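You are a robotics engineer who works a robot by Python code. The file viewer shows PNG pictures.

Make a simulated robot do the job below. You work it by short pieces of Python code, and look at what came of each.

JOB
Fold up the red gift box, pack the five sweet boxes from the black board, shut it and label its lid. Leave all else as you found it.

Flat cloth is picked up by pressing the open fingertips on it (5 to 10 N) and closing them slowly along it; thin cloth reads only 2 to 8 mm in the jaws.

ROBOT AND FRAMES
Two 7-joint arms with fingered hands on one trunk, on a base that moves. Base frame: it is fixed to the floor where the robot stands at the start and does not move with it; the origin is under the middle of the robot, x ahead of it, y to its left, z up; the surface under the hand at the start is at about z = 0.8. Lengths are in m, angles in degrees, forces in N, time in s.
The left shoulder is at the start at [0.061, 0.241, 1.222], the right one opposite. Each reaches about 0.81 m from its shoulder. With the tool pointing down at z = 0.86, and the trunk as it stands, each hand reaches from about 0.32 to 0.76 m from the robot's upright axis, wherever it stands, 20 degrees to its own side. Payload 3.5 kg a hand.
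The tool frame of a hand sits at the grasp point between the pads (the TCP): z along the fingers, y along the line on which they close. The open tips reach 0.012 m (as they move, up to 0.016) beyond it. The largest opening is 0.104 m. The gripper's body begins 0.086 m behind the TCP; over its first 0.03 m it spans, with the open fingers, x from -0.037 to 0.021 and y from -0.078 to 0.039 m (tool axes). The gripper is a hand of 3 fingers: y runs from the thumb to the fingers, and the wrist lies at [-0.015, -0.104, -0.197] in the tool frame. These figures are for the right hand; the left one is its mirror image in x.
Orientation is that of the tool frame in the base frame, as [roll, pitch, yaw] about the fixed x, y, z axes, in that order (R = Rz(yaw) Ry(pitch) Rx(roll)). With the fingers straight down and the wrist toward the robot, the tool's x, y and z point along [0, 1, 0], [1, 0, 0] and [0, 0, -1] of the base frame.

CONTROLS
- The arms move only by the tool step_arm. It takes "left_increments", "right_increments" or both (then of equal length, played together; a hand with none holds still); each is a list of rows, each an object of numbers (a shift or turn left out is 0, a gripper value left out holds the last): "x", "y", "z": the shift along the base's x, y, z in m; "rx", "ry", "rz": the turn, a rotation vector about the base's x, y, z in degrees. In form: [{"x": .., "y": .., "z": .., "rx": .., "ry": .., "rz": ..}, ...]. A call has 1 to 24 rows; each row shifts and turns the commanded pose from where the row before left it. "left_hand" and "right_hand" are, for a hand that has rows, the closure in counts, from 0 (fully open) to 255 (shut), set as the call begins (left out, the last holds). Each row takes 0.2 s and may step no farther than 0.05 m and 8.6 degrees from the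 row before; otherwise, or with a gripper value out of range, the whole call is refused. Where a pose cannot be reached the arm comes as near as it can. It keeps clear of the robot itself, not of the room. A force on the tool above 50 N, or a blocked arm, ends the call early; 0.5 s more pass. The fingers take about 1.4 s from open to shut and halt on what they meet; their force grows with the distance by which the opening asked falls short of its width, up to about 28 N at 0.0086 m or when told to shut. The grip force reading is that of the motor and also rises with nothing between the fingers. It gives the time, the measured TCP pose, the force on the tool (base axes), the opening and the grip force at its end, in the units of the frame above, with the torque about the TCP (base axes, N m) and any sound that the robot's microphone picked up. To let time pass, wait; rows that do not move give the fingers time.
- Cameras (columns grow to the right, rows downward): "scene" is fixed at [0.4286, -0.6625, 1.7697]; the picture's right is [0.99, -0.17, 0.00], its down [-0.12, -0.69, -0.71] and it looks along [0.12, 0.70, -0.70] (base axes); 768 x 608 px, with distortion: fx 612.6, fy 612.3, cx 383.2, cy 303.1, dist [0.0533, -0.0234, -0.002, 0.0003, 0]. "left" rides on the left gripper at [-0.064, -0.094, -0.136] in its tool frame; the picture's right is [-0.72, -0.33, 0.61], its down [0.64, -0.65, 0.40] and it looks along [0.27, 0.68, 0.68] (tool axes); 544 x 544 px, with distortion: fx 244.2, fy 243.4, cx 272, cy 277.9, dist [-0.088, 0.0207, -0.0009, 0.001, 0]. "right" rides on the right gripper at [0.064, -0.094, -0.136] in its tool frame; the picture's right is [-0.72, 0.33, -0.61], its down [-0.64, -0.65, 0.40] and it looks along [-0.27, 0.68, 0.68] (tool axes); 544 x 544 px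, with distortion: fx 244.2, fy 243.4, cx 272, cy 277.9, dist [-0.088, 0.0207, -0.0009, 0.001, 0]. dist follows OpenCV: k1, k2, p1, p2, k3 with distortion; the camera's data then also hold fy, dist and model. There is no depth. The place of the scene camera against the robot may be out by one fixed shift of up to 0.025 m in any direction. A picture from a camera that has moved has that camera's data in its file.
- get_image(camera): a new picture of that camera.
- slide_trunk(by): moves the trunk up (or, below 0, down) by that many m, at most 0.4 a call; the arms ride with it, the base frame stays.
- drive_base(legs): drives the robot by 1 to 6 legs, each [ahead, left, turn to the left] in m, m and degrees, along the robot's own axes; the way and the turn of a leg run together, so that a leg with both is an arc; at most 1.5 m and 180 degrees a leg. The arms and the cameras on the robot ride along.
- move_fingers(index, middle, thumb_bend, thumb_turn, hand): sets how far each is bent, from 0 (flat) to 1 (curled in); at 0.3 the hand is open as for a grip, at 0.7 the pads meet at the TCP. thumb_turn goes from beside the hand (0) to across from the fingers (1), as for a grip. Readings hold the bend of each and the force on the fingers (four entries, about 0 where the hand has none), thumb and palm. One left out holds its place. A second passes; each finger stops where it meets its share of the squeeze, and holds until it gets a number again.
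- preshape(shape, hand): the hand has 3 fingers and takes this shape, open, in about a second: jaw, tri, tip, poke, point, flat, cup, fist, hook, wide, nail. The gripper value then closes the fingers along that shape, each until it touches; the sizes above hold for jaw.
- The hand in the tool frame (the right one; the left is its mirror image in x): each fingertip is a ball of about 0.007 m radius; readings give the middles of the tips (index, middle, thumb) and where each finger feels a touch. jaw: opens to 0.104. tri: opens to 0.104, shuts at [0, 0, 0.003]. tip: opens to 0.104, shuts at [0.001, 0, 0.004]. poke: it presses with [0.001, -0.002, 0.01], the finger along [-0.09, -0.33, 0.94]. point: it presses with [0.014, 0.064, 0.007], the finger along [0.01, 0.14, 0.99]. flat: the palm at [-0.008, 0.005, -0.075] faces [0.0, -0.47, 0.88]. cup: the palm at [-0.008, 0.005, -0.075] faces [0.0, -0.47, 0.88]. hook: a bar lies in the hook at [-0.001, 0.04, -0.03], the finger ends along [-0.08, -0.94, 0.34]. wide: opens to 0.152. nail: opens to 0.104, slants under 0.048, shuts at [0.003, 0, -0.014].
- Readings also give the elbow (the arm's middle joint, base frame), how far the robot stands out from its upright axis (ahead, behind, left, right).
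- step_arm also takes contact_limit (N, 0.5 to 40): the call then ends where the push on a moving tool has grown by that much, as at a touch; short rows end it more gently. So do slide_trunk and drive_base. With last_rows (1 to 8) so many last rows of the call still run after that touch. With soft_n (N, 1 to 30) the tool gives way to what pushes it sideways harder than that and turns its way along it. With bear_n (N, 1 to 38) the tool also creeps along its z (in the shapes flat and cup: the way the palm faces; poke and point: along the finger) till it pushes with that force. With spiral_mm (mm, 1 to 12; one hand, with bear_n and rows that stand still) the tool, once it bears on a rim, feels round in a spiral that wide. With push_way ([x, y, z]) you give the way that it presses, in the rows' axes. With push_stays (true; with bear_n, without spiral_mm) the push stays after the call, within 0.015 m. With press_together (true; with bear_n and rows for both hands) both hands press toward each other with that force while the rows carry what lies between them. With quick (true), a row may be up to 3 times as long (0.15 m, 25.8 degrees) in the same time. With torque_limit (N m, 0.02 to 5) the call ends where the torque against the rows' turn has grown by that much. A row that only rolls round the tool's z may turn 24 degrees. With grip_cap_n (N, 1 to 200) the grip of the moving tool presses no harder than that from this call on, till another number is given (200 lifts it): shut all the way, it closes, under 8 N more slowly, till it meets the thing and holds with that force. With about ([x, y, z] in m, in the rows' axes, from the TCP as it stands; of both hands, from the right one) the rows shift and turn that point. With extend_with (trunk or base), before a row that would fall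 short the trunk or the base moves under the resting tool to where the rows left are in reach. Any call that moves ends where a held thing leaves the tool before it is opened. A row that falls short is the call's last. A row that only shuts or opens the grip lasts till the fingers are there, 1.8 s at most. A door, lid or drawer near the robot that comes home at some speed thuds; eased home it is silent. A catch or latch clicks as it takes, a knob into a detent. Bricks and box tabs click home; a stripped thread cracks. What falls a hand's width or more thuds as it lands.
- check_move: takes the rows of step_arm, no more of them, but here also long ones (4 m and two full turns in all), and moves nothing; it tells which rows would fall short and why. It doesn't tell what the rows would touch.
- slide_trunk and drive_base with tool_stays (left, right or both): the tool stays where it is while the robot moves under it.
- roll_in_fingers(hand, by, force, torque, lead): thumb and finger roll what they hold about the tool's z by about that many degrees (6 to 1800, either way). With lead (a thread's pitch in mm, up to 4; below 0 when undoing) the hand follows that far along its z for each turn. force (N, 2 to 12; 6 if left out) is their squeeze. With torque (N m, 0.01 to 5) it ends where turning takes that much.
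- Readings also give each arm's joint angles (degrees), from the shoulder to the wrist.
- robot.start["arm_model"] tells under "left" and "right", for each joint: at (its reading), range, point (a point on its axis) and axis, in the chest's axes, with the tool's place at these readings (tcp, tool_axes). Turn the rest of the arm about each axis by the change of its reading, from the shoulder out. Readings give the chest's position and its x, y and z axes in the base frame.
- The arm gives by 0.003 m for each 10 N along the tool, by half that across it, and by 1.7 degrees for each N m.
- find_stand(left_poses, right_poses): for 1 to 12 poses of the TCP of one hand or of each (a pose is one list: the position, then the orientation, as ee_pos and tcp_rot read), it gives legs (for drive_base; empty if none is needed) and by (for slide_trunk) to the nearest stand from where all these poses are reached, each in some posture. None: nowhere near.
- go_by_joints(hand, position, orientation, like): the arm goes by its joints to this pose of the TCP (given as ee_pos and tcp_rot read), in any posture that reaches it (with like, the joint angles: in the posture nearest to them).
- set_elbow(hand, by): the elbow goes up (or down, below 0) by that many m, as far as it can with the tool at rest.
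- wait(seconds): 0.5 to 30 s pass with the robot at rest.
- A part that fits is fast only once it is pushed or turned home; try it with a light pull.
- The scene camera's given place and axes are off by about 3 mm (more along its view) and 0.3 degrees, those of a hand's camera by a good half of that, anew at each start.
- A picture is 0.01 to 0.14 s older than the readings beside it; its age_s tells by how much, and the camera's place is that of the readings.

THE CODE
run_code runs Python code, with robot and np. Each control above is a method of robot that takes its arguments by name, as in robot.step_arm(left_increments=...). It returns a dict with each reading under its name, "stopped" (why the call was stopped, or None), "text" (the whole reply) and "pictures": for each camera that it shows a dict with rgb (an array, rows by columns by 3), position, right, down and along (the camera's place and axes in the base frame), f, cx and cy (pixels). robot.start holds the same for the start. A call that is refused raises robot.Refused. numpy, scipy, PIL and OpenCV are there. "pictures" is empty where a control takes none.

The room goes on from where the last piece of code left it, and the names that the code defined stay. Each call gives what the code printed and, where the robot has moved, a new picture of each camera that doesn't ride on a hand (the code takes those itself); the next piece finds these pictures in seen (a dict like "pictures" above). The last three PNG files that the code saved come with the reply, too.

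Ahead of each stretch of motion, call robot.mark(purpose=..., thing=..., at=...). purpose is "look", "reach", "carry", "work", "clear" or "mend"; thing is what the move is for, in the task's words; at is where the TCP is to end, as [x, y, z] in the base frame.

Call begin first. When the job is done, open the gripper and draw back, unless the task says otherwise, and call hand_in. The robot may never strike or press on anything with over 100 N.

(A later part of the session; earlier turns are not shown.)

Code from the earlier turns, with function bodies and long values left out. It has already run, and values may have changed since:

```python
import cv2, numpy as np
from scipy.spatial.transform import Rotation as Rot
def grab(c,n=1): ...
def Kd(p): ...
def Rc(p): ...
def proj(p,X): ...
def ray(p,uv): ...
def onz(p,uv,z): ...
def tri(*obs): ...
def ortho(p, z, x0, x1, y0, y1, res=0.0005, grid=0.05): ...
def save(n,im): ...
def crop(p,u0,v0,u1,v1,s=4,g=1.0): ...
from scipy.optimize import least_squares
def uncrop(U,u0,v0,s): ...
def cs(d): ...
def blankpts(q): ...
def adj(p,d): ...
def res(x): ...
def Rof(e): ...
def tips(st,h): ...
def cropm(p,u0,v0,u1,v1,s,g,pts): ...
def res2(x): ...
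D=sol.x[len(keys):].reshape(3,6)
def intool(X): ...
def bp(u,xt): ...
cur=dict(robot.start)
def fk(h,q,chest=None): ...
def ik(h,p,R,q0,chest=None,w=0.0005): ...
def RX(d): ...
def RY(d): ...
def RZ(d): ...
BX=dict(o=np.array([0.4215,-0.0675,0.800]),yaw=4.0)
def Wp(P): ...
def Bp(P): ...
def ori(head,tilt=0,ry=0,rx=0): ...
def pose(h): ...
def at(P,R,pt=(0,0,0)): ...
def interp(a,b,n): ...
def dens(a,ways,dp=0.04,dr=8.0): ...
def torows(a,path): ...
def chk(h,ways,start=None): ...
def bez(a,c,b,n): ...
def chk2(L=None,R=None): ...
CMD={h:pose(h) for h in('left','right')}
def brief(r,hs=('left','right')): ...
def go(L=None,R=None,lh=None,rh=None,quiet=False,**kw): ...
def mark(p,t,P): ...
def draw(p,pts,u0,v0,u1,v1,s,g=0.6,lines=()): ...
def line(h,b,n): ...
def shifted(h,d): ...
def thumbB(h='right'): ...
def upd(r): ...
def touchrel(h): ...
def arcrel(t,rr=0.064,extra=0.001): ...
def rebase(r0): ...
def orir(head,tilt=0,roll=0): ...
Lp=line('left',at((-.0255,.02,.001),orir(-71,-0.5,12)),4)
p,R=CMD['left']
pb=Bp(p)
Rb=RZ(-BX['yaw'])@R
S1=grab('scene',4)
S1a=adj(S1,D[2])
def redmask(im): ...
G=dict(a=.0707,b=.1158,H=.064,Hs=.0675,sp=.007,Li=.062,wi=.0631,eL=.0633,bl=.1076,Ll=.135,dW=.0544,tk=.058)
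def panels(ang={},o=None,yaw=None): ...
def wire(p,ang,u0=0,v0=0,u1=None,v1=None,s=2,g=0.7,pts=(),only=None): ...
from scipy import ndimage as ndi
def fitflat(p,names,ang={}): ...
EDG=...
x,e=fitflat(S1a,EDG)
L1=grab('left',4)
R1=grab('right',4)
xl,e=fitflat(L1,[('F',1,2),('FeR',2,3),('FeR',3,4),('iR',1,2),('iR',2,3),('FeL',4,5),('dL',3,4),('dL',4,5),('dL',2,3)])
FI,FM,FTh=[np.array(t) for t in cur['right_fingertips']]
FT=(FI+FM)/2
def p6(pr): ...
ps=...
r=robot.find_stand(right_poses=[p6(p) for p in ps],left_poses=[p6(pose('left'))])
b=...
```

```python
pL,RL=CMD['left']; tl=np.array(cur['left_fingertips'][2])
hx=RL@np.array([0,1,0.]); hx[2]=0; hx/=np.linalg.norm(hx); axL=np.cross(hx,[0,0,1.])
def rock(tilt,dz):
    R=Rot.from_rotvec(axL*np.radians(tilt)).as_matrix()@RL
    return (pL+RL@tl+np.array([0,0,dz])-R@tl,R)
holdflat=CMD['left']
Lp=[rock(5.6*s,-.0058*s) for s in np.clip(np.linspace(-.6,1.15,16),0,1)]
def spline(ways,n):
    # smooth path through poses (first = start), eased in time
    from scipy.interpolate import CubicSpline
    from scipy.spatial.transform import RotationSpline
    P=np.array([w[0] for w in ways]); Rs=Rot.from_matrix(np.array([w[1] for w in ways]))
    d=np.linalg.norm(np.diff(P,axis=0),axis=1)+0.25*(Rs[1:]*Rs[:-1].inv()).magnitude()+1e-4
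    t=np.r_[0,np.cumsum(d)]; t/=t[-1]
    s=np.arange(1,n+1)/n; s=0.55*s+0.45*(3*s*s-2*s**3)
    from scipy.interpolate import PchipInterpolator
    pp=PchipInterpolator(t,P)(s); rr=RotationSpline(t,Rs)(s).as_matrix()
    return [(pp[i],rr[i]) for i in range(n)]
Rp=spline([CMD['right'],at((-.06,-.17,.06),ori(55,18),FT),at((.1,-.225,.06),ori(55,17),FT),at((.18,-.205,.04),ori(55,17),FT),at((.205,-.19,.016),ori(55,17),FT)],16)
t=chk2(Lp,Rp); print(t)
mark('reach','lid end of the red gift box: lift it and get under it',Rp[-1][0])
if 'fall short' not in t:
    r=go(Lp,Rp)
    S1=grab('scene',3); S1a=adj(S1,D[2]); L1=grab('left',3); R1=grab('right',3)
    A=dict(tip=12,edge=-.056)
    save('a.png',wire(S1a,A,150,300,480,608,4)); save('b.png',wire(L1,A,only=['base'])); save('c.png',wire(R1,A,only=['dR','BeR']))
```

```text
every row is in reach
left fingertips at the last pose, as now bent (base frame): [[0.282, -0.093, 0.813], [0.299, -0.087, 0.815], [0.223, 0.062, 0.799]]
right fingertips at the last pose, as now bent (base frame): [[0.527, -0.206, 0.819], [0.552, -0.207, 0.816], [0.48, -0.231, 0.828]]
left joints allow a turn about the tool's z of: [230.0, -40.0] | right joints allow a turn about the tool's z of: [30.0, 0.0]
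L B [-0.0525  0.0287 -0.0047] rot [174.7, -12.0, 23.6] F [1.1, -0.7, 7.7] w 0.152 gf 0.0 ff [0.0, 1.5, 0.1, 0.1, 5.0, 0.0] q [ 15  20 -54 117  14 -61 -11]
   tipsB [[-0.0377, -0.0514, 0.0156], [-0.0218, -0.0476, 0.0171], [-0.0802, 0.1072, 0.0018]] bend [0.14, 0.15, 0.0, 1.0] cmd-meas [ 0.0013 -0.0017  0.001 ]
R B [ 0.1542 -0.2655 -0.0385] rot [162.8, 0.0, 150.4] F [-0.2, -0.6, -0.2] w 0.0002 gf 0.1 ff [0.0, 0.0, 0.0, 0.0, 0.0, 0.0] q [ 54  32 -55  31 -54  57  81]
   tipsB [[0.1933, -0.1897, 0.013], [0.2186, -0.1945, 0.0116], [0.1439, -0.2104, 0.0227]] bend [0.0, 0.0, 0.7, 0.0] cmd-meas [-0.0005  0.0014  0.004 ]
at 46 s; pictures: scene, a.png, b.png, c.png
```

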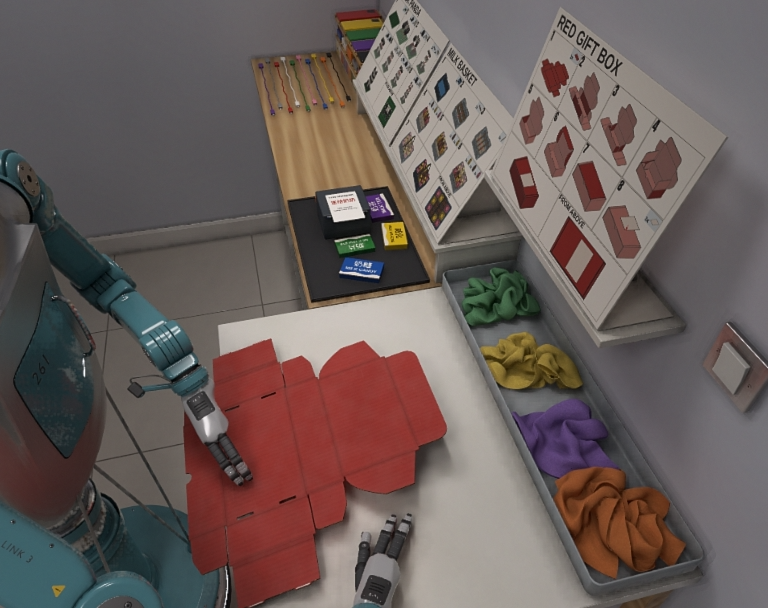

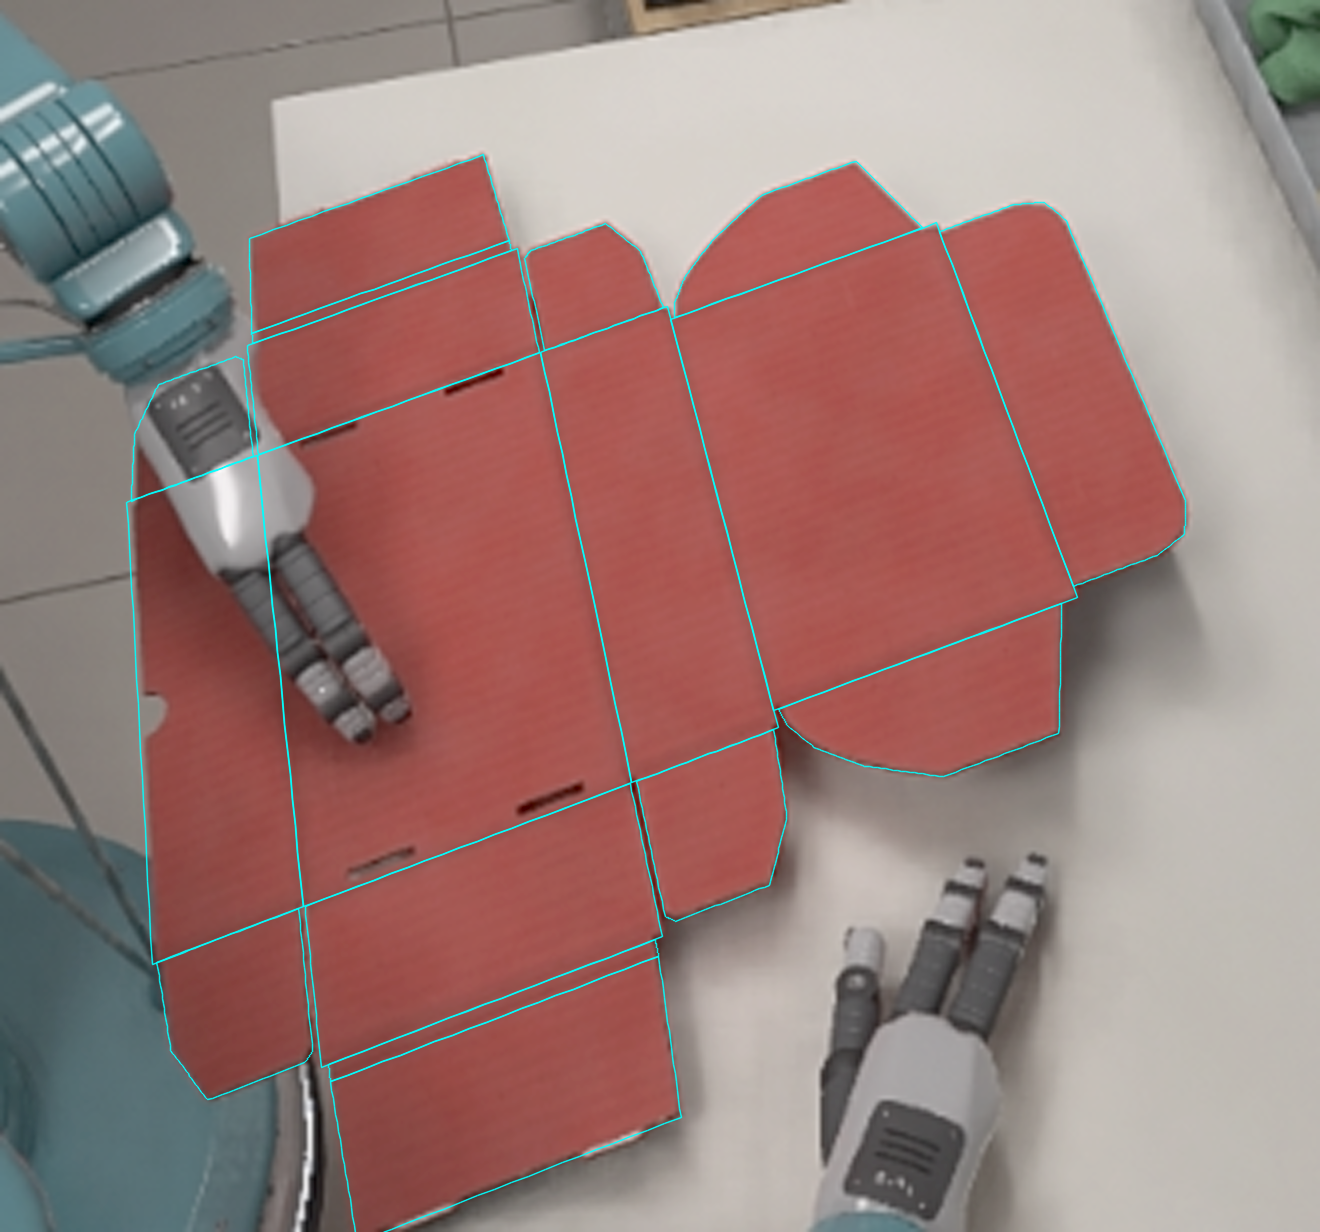

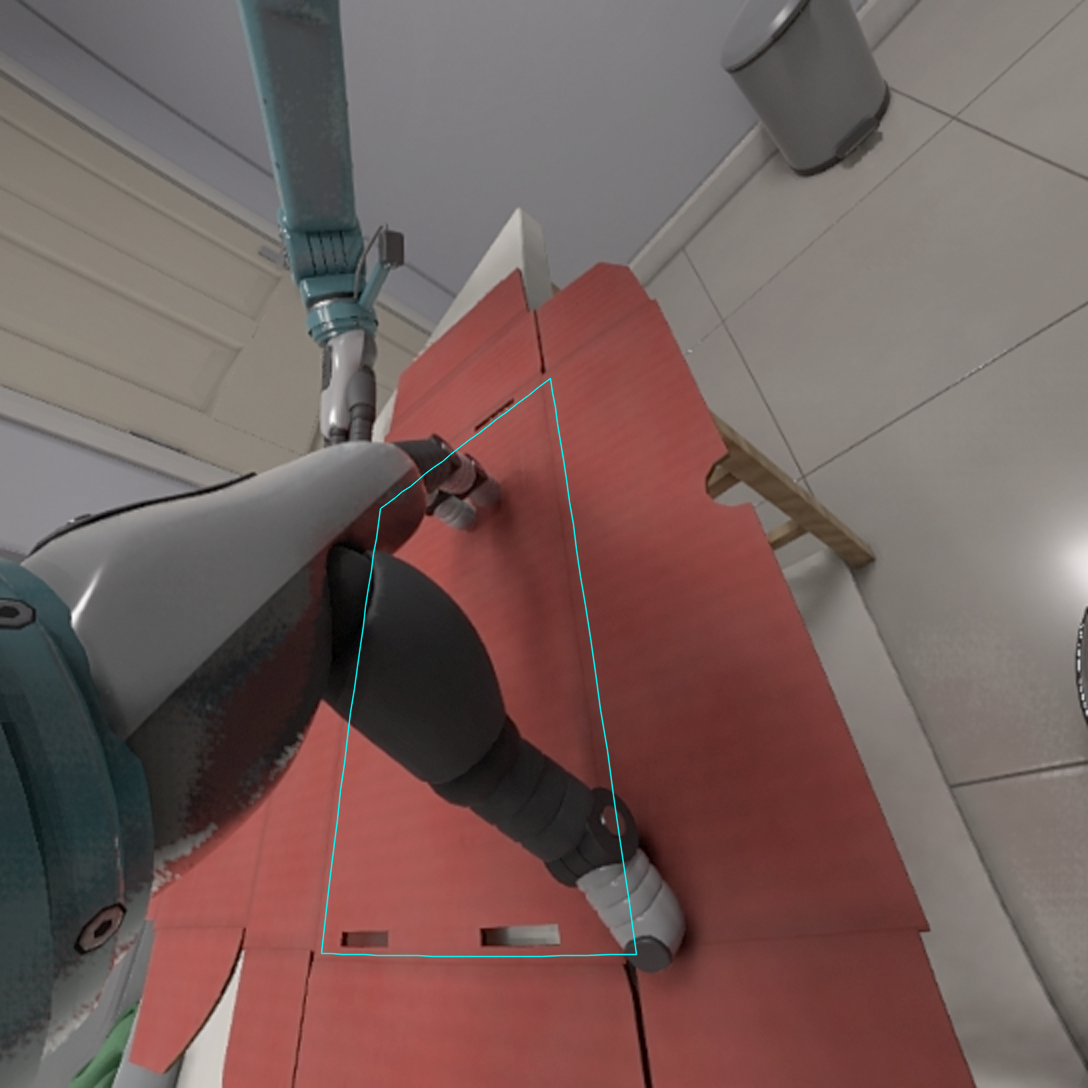

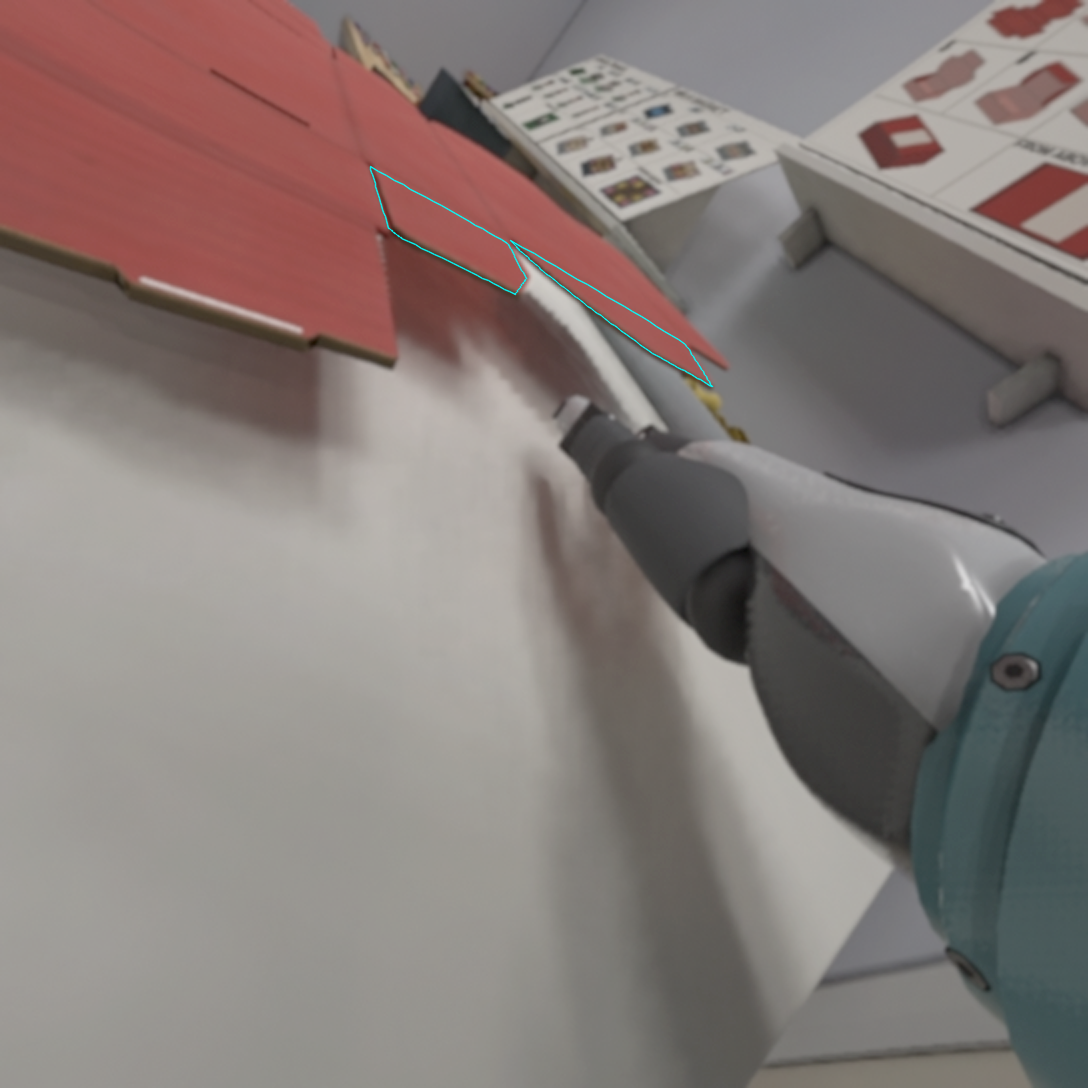

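```python
def handsph(h,pr,tp=None):
    tp=np.array(cur[h+'_fingertips'] if tp is None else tp,float).copy(); m=np.array([1 if h=='right' else -1,1,1.]); tp=tp*m
    S=[]
    def cap(n,a,b,r0,r1,k=5):
        for s in np.linspace(0,1,k): S.append((n,(1-s)*np.array(a)+s*np.array(b),r0+(r1-r0)*s))
    def two(n,K,T,L1,L2,r0,r1,r2,out):
        K=np.array(K); d=np.linalg.norm(T-K); u=(T-K)/d; a=min(L1,(L1*L1-L2*L2+d*d)/(2*d)) if d<L1+L2 else d*L1/(L1+L2); hh=np.sqrt(max(L1*L1-a*a,0)) if d<L1+L2 else 0
        v=np.cross(u,[1,0,0])*out; v/=np.linalg.norm(v)+1e-9; J=K+a*u+hh*v
        cap(n+'P',K,J,r0,r1); cap(n,J,T,r1,r2)
    two('idx',(.008,.027,-.078),tp[0],.044,.043,.010,.009,.007,1)
    two('mid',(-.016,.029,-.081),tp[1],.050,.048,.010,.009,.007,1)
    two('thb',(.006,-.028,-.088),tp[2],.062,.035,.016,.011,.008,-1)
    cap('palm',(.003,.018,-.09),(-.003,-.04,-.125),.017,.021); cap('palm',(-.02,.018,-.092),(-.024,-.04,-.125),.017,.021)
    cap('flange',(-.015,-.066,-.146),(-.015,-.104,-.197),.04,.055,3); cap('cam',(.066,-.102,-.146),(.03,-.08,-.15),.02,.01,3)
    return [s[0] for s in S],np.array([pr[0]+pr[1]@(s[1]*m) for s in S]),np.array([s[2] for s in S])
def pdist(X,poly):
    o=poly[0]; n=np.cross(poly[1]-o,poly[-1]-o); n/=np.linalg.norm(n); dn=(X-o)@n; Xp=X-np.outer(dn,n)
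    E=np.roll(poly,-1,0)-poly; sg=np.array([np.cross(E[i],Xp-poly[i])@n for i in range(len(poly))]); ins=(sg>=0).all(0)|(sg<=0).all(0)
    de=np.min([np.linalg.norm(X-(poly[i]+np.outer(np.clip((X-poly[i])@E[i]/(E[i]@E[i]),0,1),E[i])),axis=1) for i in range(len(poly))],0)
    return np.where(ins,abs(dn),de)
def clear(h,pr,ang,tp=None,thr=0.012,other=None):
    nm,X,r=handsph(h,pr,tp); out={}
    for k,poly in panels(ang).items():
        d=pdist(X,poly)-r-0.0008
        for n_,d_ in zip(nm,d):
            if d_<thr: out[n_+'-'+k]=min(out.get(n_+'-'+k,1),d_)
    ont=X[:,0]>0.2568-0.0668*X[:,1]
    dt=np.where(ont,X[:,2]-0.8005,np.hypot(0.2568-0.0668*X[:,1]-X[:,0],np.maximum(X[:,2]-0.8005,0)))-r
    for n_,d_,X_ in zip(nm,dt,X):
        if d_<thr and -0.45<X_[1]<0.35: out[n_+'-table']=min(out.get(n_+'-table',1),d_)
    if other is not None:
        n2,X2,r2=other; dd=np.linalg.norm(X[:,None]-X2[None],axis=2)-r[:,None]-r2[None]
        i,j=np.unravel_index(dd.argmin(),dd.shape)
        if dd[i,j]<0.04: out['HANDS '+nm[i]+'/'+n2[j]]=dd[i,j]
    return {k:int(round(v*1000)) for k,v in out.items()}
def backpose(th,Y,rho=0.145):
    s=np.clip((th-15)/50,0,1); s=3*s*s-2*s**3
    R=ori(55+33*s,20+3*s,-0.3*th); c,sn=cs(th); u=np.array([c,0,sn]); n=np.array([-sn,0,c])
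    Rb=RZ(-BX['yaw'])@R; off=max((Rb@(FI-FT))@n,(Rb@(FM-FT))@n)+0.008
    return at(np.array([G['a'],Y,0.001])+rho*u-off*n,R,FT)
hold2=rock(-1.3,0.0012)
for th in(12,20,30,40,50,65,80,95,110,120):
    pr=backpose(th,-.135); print(th,Bp(pr[0]+pr[1]@FT).round(3),clear('right',pr,dict(B=th),other=handsph('left',hold2)),{k:v for k,v in clear('left',hold2,dict(B=th),thr=.03).items() if k.split('-')[1] in('B','lid','tuck','dL')})
Rp=spline([CMD['right'],at((.213,-.15,.022),ori(55,20),FT),backpose(12,-.135)],5)+[backpose(t,-.135) for t in(16,22,29,36,43,50,60,70,80,90,100,110)]
print(chk2(R=Rp))
```

```text
12 [ 0.215 -0.135  0.021] {'idxP-dR': 3, 'idx-dR': -9, 'midP-dR': 5, 'mid-dR': -5, 'thb-dR': 5} {}
20 [ 0.211 -0.135  0.04 ] {'idxP-dR': 4, 'idx-dR': -8, 'midP-dR': 5, 'mid-dR': -5, 'thb-dR': 7} {}
30 [ 0.203 -0.135  0.062] {'idxP-dR': 4, 'idx-dR': -8, 'midP-dR': 6, 'mid-dR': -4} {}
40 [ 0.191 -0.135  0.083] {'idxP-dR': 7, 'idx-dR': -9, 'midP-dR': 6, 'mid-dR': -1} {}
50 [ 0.176 -0.135  0.102] {'idxP-dR': 9, 'idx-dR': -7, 'midP-dR': 8, 'mid-dR': 4} {}
65 [ 0.147 -0.135  0.125] {'idxP-dR': 10, 'idx-dR': -4, 'mid-dR': 10} {}
80 [ 0.113 -0.135  0.141] {'idxP-dR': 10, 'idx-dR': -4} {}
95 [ 0.077 -0.135  0.147] {'idxP-dR': 10, 'idx-dR': -3} {}
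110 [ 0.039 -0.135  0.144] {'idxP-dR': 11, 'idx-dR': -2} {}
120 [ 0.015 -0.135  0.136] {'idxP-dR': 11, 'idx-dR': -1} {'flange-lid': 20, 'flange-dL': 23, 'flange-tuck': 7}
right hand would fall short: row 11 (row 11: the arm is stretched; short by 0.004 m and 2.0 degrees; another posture of the arm reaches the last pose; with extend_with the robot looks for a place from which the rows are in reach)
right fingertips at the last pose, as now bent (base frame): [[0.359, -0.176, 0.941], [0.378, -0.163, 0.952], [0.337, -0.223, 0.929]]
at 46 s; pictures: scene
```

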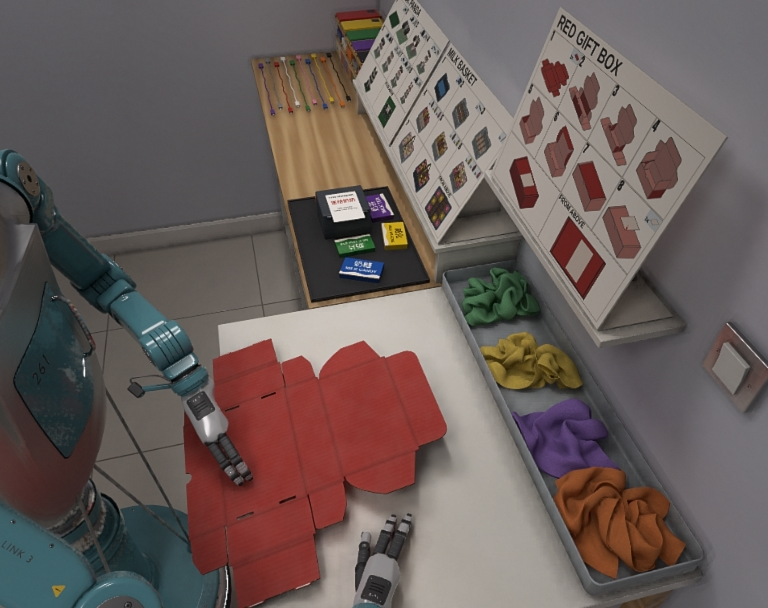

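```python
def backpose(th,Y,rho=0.142):
    s=np.clip((th-22)/65,0,1); s=3*s*s-2*s**3
    R=ori(55+33*s,20+3*s,-0.3*th); c,sn=cs(th); u=np.array([c,0,sn]); n=np.array([-sn,0,c])
    Rb=RZ(-BX['yaw'])@R; off=max((Rb@(FI-FT))@n,(Rb@(FM-FT))@n)+0.011
    return at(np.array([G['a'],Y,0.001])+rho*u-off*n,R,FT)
for th in(14,22,30,40,50,65,80): print(th,clear('right',backpose(th,-.135),dict(B=th)))
Rp=spline([CMD['right'],at((.212,-.155,.02),ori(55,20),FT),backpose(14,-.135)],4)+[backpose(t,-.135) for t in(15,16,18,21,25,30,36,43,50,56,56,56)]
Lp=[CMD['left']]*3+[rock(5.6+(-1.3-5.6)*s,-.0058+(.0012+.0058)*s) for s in np.linspace(0.2,1,5)]
Lp+=[Lp[-1]]*(len(Rp)-len(Lp))
t=chk2(Lp,Rp); print(t)
mark('work','back wall of the red gift box: fold it up',Rp[-1][0])
if 'fall short' not in t:
    r=go(Lp,Rp); print(touchrel('right'),cur['right_wrist_torque'])
    S1=grab('scene',3); S1a=adj(S1,D[2]); L1=grab('left',3); R1=grab('right',3)
    A=dict(B=56)
    save('a.png',wire(S1a,A,150,280,480,608,4)); save('b.png',wire(L1,A,only=['base'])); save('c.png',wire(R1,A,only=['dR','BeR','base']))
```

```text
14 {'idxP-dR': 3, 'idx-dR': -7, 'midP-dR': 4, 'mid-dR': -5, 'thb-dR': 6}
22 {'idxP-dR': 3, 'idx-dR': -7, 'midP-dR': 4, 'mid-dR': -4, 'thb-dR': 7}
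30 {'idxP-dR': 3, 'idx-dR': -8, 'midP-dR': 5, 'mid-dR': -3, 'thb-dR': 9}
40 {'idxP-dR': 3, 'idx-dR': -8, 'midP-dR': 5, 'mid-dR': -1}
50 {'idxP-dR': 5, 'idx-dR': -7, 'midP-dR': 7, 'mid-dR': 3}
65 {'idxP-dR': 8, 'idx-dR': -4, 'midP-dR': 12, 'mid-dR': 10}
80 {'idxP-dR': 10, 'idx-dR': -1}
every row is in reach
left fingertips at the last pose, as now bent (base frame): [[0.285, -0.095, 0.801], [0.301, -0.089, 0.804], [0.223, 0.059, 0.804]]
right fingertips at the last pose, as now bent (base frame): [[0.482, -0.16, 0.908], [0.507, -0.153, 0.914], [0.446, -0.199, 0.902]]
left joints allow a turn about the tool's z of: [210.0, -40.0] | right joints allow a turn about the tool's z of: [230.0, -40.0]
L B [-0.0539  0.0271 -0.0014] rot [177.6, -12.2, 23.2] F [-3.5, 5.3, 16.7] w 0.1522 gf 0.1 ff [0.0, 17.5, 0.0, 0.0, 0.1, 0.0] q [ 16  18 -55 117  13 -66 -10]
   tipsB [[-0.0394, -0.0533, 0.0162], [-0.0222, -0.05, 0.0176], [-0.0806, 0.1064, 0.0098]] bend [0.14, 0.15, 0.0, 1.0] cmd-meas [ 0.0021  0.0014 -0.0055]
R B [ 0.1583 -0.2197  0.044 ] rot [153.1, 16.0, 167.2] F [1.8, -0.9, -2.4] w 0.0958 gf 0.0 ff [3.5, 0.0, 0.0, 0.0, 0.0, 0.0] q [ 51  39 -50  52 -52  61  68]
   tipsB [[0.1544, -0.1388, 0.1045], [0.1788, -0.1365, 0.11], [0.1131, -0.1747, 0.0971]] bend [0.0, 0.0, 0.7, 0.0] cmd-meas [0.0001 0.0028 0.0016]
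[[-5.7, 2.3, 5.2], None, None] [-0.07, 0.09, -0.14]
at 50 s; pictures: scene, a.png, b.png, c.png
```

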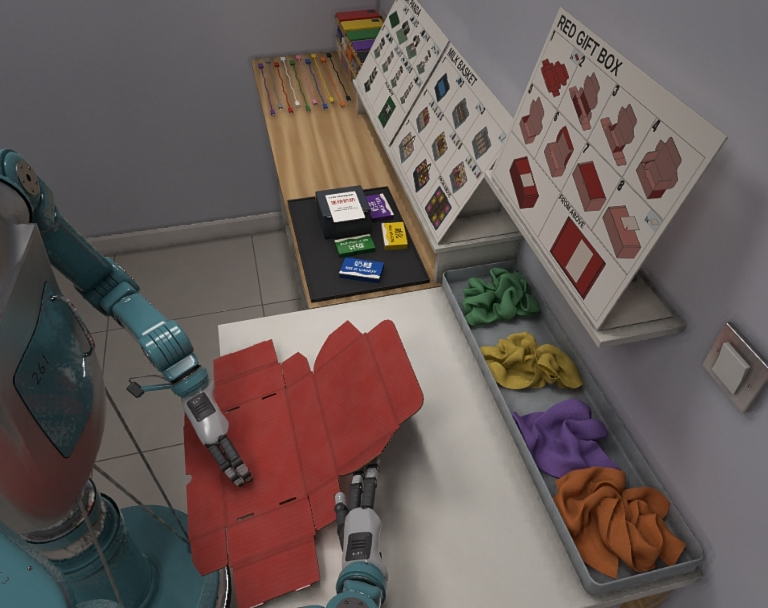

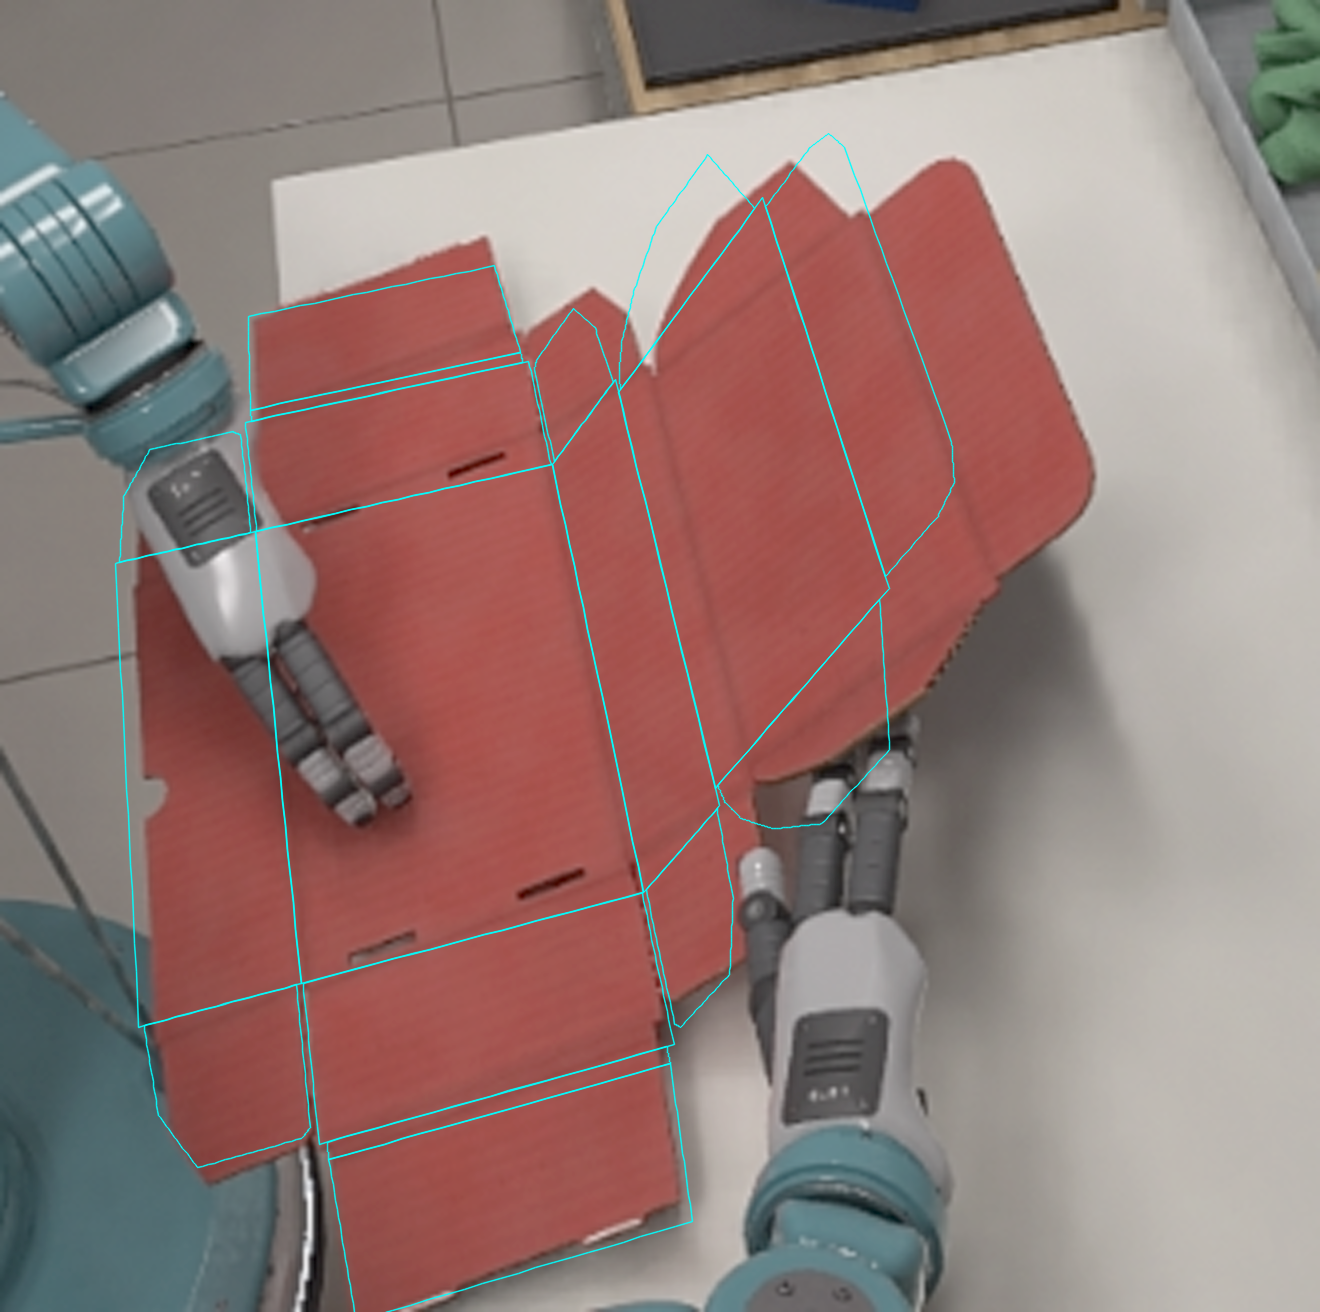

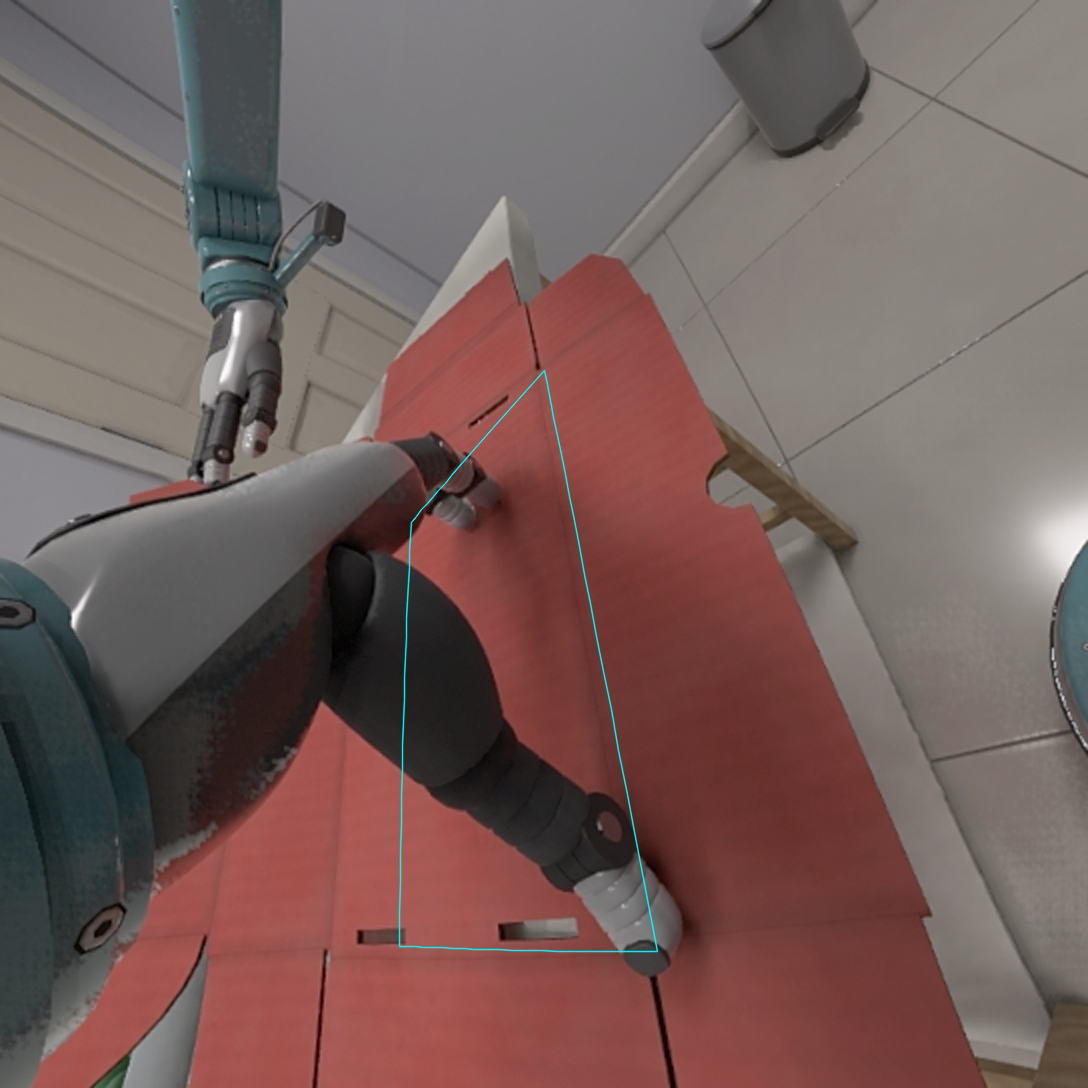

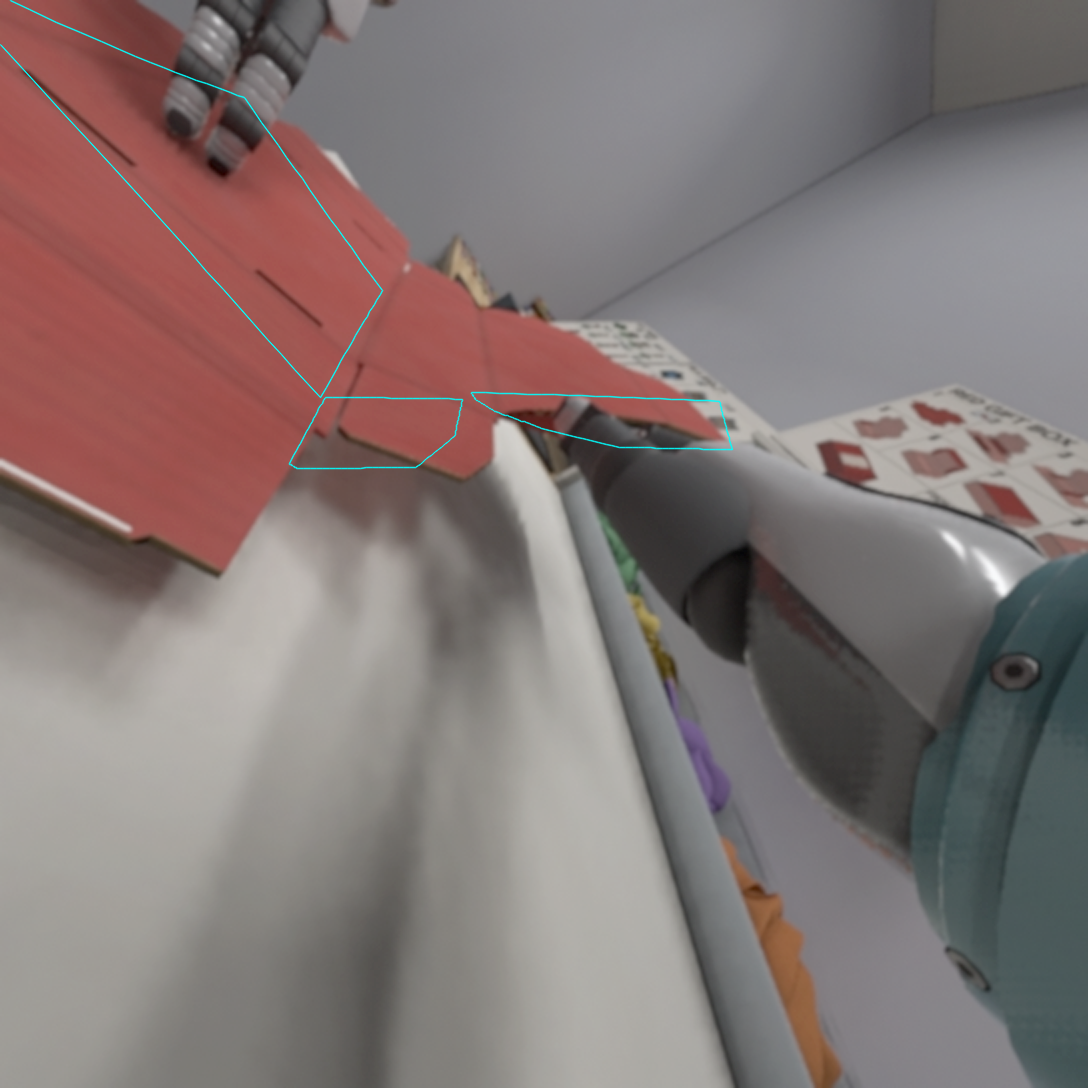

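```python
def fitang(obs,free,ang0,fitpose=True,prior=None):
    # obs: list of (camera, panel, vertex index, uv)
    def unpack(x):
        a=dict(ang0); a.update(zip(free,x[3:])); return a,np.array([x[0],x[1],BX['o'][2]]),x[2]
    x0=np.r_[BX['o'][:2],BX['yaw'],[ang0.get(k,0.01) for k in free]]
    def f(x):
        P=panels(*unpack(x)); r=[proj(c,P[k][i])-uv for c,k,i,uv in obs]
        w=0.1 if fitpose else 10
        return np.r_[np.concatenate(r),(x[:3]-x0[:3])*[1000*w,1000*w,3*w],(x[3:]-x0[3:])*0.01]
    s=least_squares(f,x0,loss='soft_l1',x_scale=np.r_[.001,.001,.3,np.ones(len(free))])
    a,o,yaw=unpack(s.x); print({k:round(float(v),1) for k,v in a.items()},o.round(4),round(yaw,2),'res',np.abs(s.fun[:2*len(obs)]).reshape(-1,2).max(1).round(1))
    return a,o,yaw
u=lambda U:uncrop(U,150,280,4)
obs=[(S1a,'iL',1,u((487,237))),(S1a,'iR',1,u((679,1201))),(S1a,'oR',1,u((661,1020))),(S1a,'FeR',3,u((209,1185))),(S1a,'F',1,u((134,590))),(S1a,'BeL',3,u((592,288))),(S1a,'B',1,u((650,363))),
 (S1a,'dL',5,u((791,161))),(S1a,'lid',1,u((862,210))),(S1a,'lid',2,u((1001,578))),(S1a,'lid',3,u((752,776))),(S1a,'tuck',3,u((971,166))),(S1a,'tuck',4,u((1093,463))),(S1a,'dR',5,u((925,692))),(S1a,'BeR',2,u((677,1001))),
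 (R1,'iR',1,np.array((221,574))/2),(R1,'BeR',3,np.array((463,478))/2),(R1,'BeR',2,np.array((348,433))/2),(R1,'base',1,np.array((360,365))/2)]
A,o,yaw=fitang(obs,['tip','B','lid','dR','tuck','F'],dict(tip=11,edge=-.056,B=20,dR=35))
save('a.png',crop(S1a,280,300,440,540,5,0.7))
```

```text
{'tip': 11.2, 'edge': -0.1, 'B': 22.6, 'dR': 41.0, 'lid': 5.8, 'tuck': 0.6, 'F': -4.2} [ 0.3167 -0.0402  0.8005] 5.87 res [0.5 1.5 1.4 0.8 0.4 0.5 0.7 0.2 0.  4.1 0.5 1.7 0.7 0.5 1.1 4.2 1.5 1.1
 0.1]
at 50 s; pictures: a.png
```

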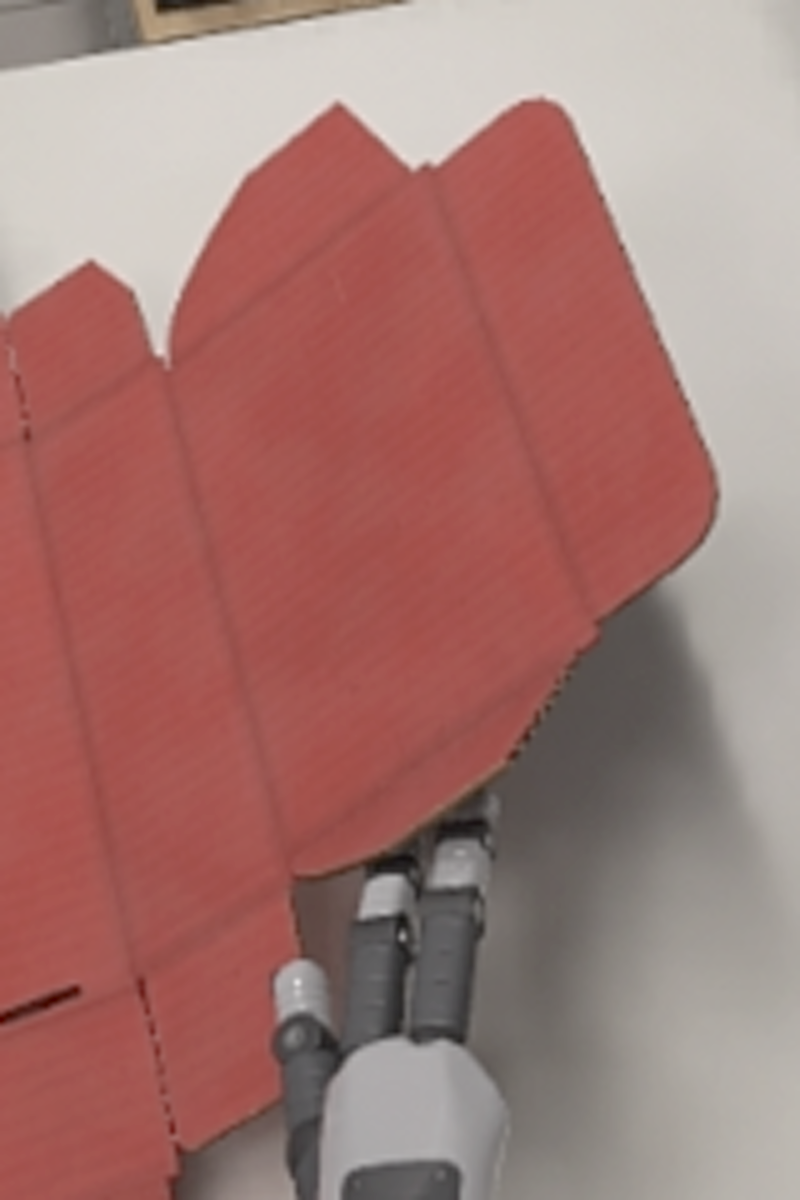

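```python
BX['o'][:2]=[0.316,-0.039]; BX['yaw']=5.9
mark('work','back wall of the red gift box: fold it up',CMD['right'][0])
r=upd(robot.move_fingers(thumb_turn=1.0,thumb_bend=0.85,hand='right')); brief(r); print(cur['right_fingertips'])
def backpose(th,Y=-.097,rho=0.135):
    s=np.clip((th-40)/50,0,1); s=3*s*s-2*s**3
    R=ori(64+26*s,21+1*s,-0.3*th); c,sn=cs(th); u=np.array([c,0,sn]); n=np.array([-sn,0,c])
    return at(np.array([G['a'],Y,0.001])+rho*u-0.009*n,R,FI)
hold3=rock(-4.6,0.002)
for th in(44,55,65,80,95,110,118):
    pr=backpose(th); print(th,Bp(pr[0]+pr[1]@FI).round(3),clear('right',pr,dict(B=th-2.5,lid=5,dR=30),other=handsph('left',hold3)),{k:v for k,v in clear('left',hold3,dict(B=th-2.5,lid=5),thr=.03).items() if k.split('-')[1] in('B','lid','tuck','dL')})
Rp=spline([CMD['right'],at((.170,-.125,.090),ori(67,21,-15),FI),backpose(44)],4)+[backpose(t) for t in(44,44.5,45,46,48,52,58,66,75,84,92,99,105,110,110,110)]
Lp=[CMD['left']]*2+interp(CMD['left'],hold3,5); Lp+=[Lp[-1]]*(len(Rp)-len(Lp))
print(chk2(Lp,Rp))
```

```text
L B [-0.0546  0.0276 -0.0013] rot [177.6, -12.2, 23.2] F [-2.0, 4.3, 17.2] w 0.1522 gf 0.0 ff [0.0, 17.0, 0.1, 0.0, 0.0, 0.0] q [ 16  18 -55 117  13 -66 -10]
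   tipsB [[-0.0399, -0.0528, 0.0163], [-0.0227, -0.0495, 0.0177], [-0.0812, 0.1069, 0.0099]] bend [0.14, 0.15, 0.0, 1.0] cmd-meas [ 0.0021  0.0017 -0.0056]
R B [ 0.158  -0.2184  0.0439] rot [153.0, 16.0, 167.2] F [1.4, -1.2, -3.0] w 0.0708 gf 1.9 ff [3.1, 0.0, 0.0, 0.0, 0.0, 0.1] q [ 51  39 -50  52 -52  61  68]
   tipsB [[0.1539, -0.1376, 0.1045], [0.1783, -0.1352, 0.11], [0.0908, -0.188, 0.0739]] bend [0.0, 0.0, 0.85, 0.21] cmd-meas [0.0001 0.0024 0.0017]
[[0.0119, 0.0972, -0.0251], [-0.0111, 0.1058, -0.0197], [0.0623, 0.0287, -0.0404]]
44 [ 0.174 -0.097  0.088] {'thb-BeR': 12, 'idx-lid': -4, 'mid-lid': 8, 'idxP-dR': -5, 'idx-dR': -5, 'midP-dR': 8, 'mid-dR': 8, 'thb-dR': 10} {}
55 [ 0.156 -0.097  0.106] {'idx-lid': -4, 'mid-lid': 10, 'idxP-dR': -3, 'idx-dR': -4, 'midP-dR': 12, 'mid-dR': 10, 'thb-dR': 12} {}
65 [ 0.136 -0.097  0.12 ] {'idx-lid': -3, 'idxP-dR': 1, 'idx-dR': -3, 'thb-dR': 11} {}
80 [ 0.103 -0.097  0.132] {'idx-lid': -1, 'idxP-dR': 8, 'idx-dR': -1, 'thb-dR': 11} {}
95 [ 0.068 -0.097  0.136] {'idx-lid': 0, 'idxP-dR': 11, 'idx-dR': 0, 'thb-dR': 10} {}
110 [ 0.033 -0.097  0.131] {'idx-lid': 1, 'idx-dR': 1, 'thb-dR': 8} {}
118 [ 0.015 -0.097  0.124] {'idx-lid': 1, 'idx-dR': 1, 'thb-dR': 8} {'flange-lid': 22, 'flange-dL': 26, 'flange-tuck': 5}
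every row is in reach
left fingertips at the last pose, as now bent (base frame): [[0.285, -0.091, 0.781], [0.301, -0.086, 0.783], [0.225, 0.061, 0.804]]
right fingertips at the last pose, as now bent (base frame): [[0.359, -0.132, 0.933], [0.378, -0.119, 0.943], [0.331, -0.205, 0.895]]
at 52 s; pictures: scene
```

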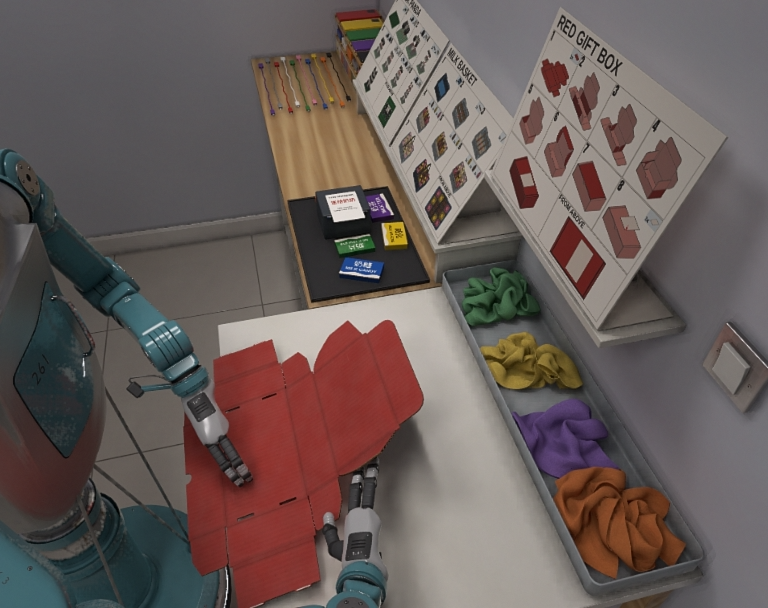

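```python
def chk2(L=None,R=None):
    kw={}; n=max(len(L or []),len(R or []))
    if L: kw['left_increments']=torows(CMD['left'],list(L)+[L[-1]]*(n-len(L)))
    if R: kw['right_increments']=torows(CMD['right'],list(R)+[R[-1]]*(n-len(R)))
    return robot.check_move(**kw)['text']
r=robot.get_image(camera='right'); print(r['text']); 
R1=grab('right',3); L1=grab('left',3)
save('a.png',draw(R1,tips(cur,'right'),0,0,544,544,2)); save('b.png',draw(L1,tips(cur,'right'),40,80,280,300,4))
print(chk2(Lp,Rp))
```

```text
taken
every row is in reach
left fingertips at the last pose, as now bent (base frame): [[0.282, -0.093, 0.791], [0.298, -0.088, 0.793], [0.223, 0.061, 0.806]]
right fingertips at the last pose, as now bent (base frame): [[0.359, -0.134, 0.931], [0.379, -0.122, 0.942], [0.331, -0.207, 0.894]]
at 52 s; pictures: scene, a.png, b.png
```

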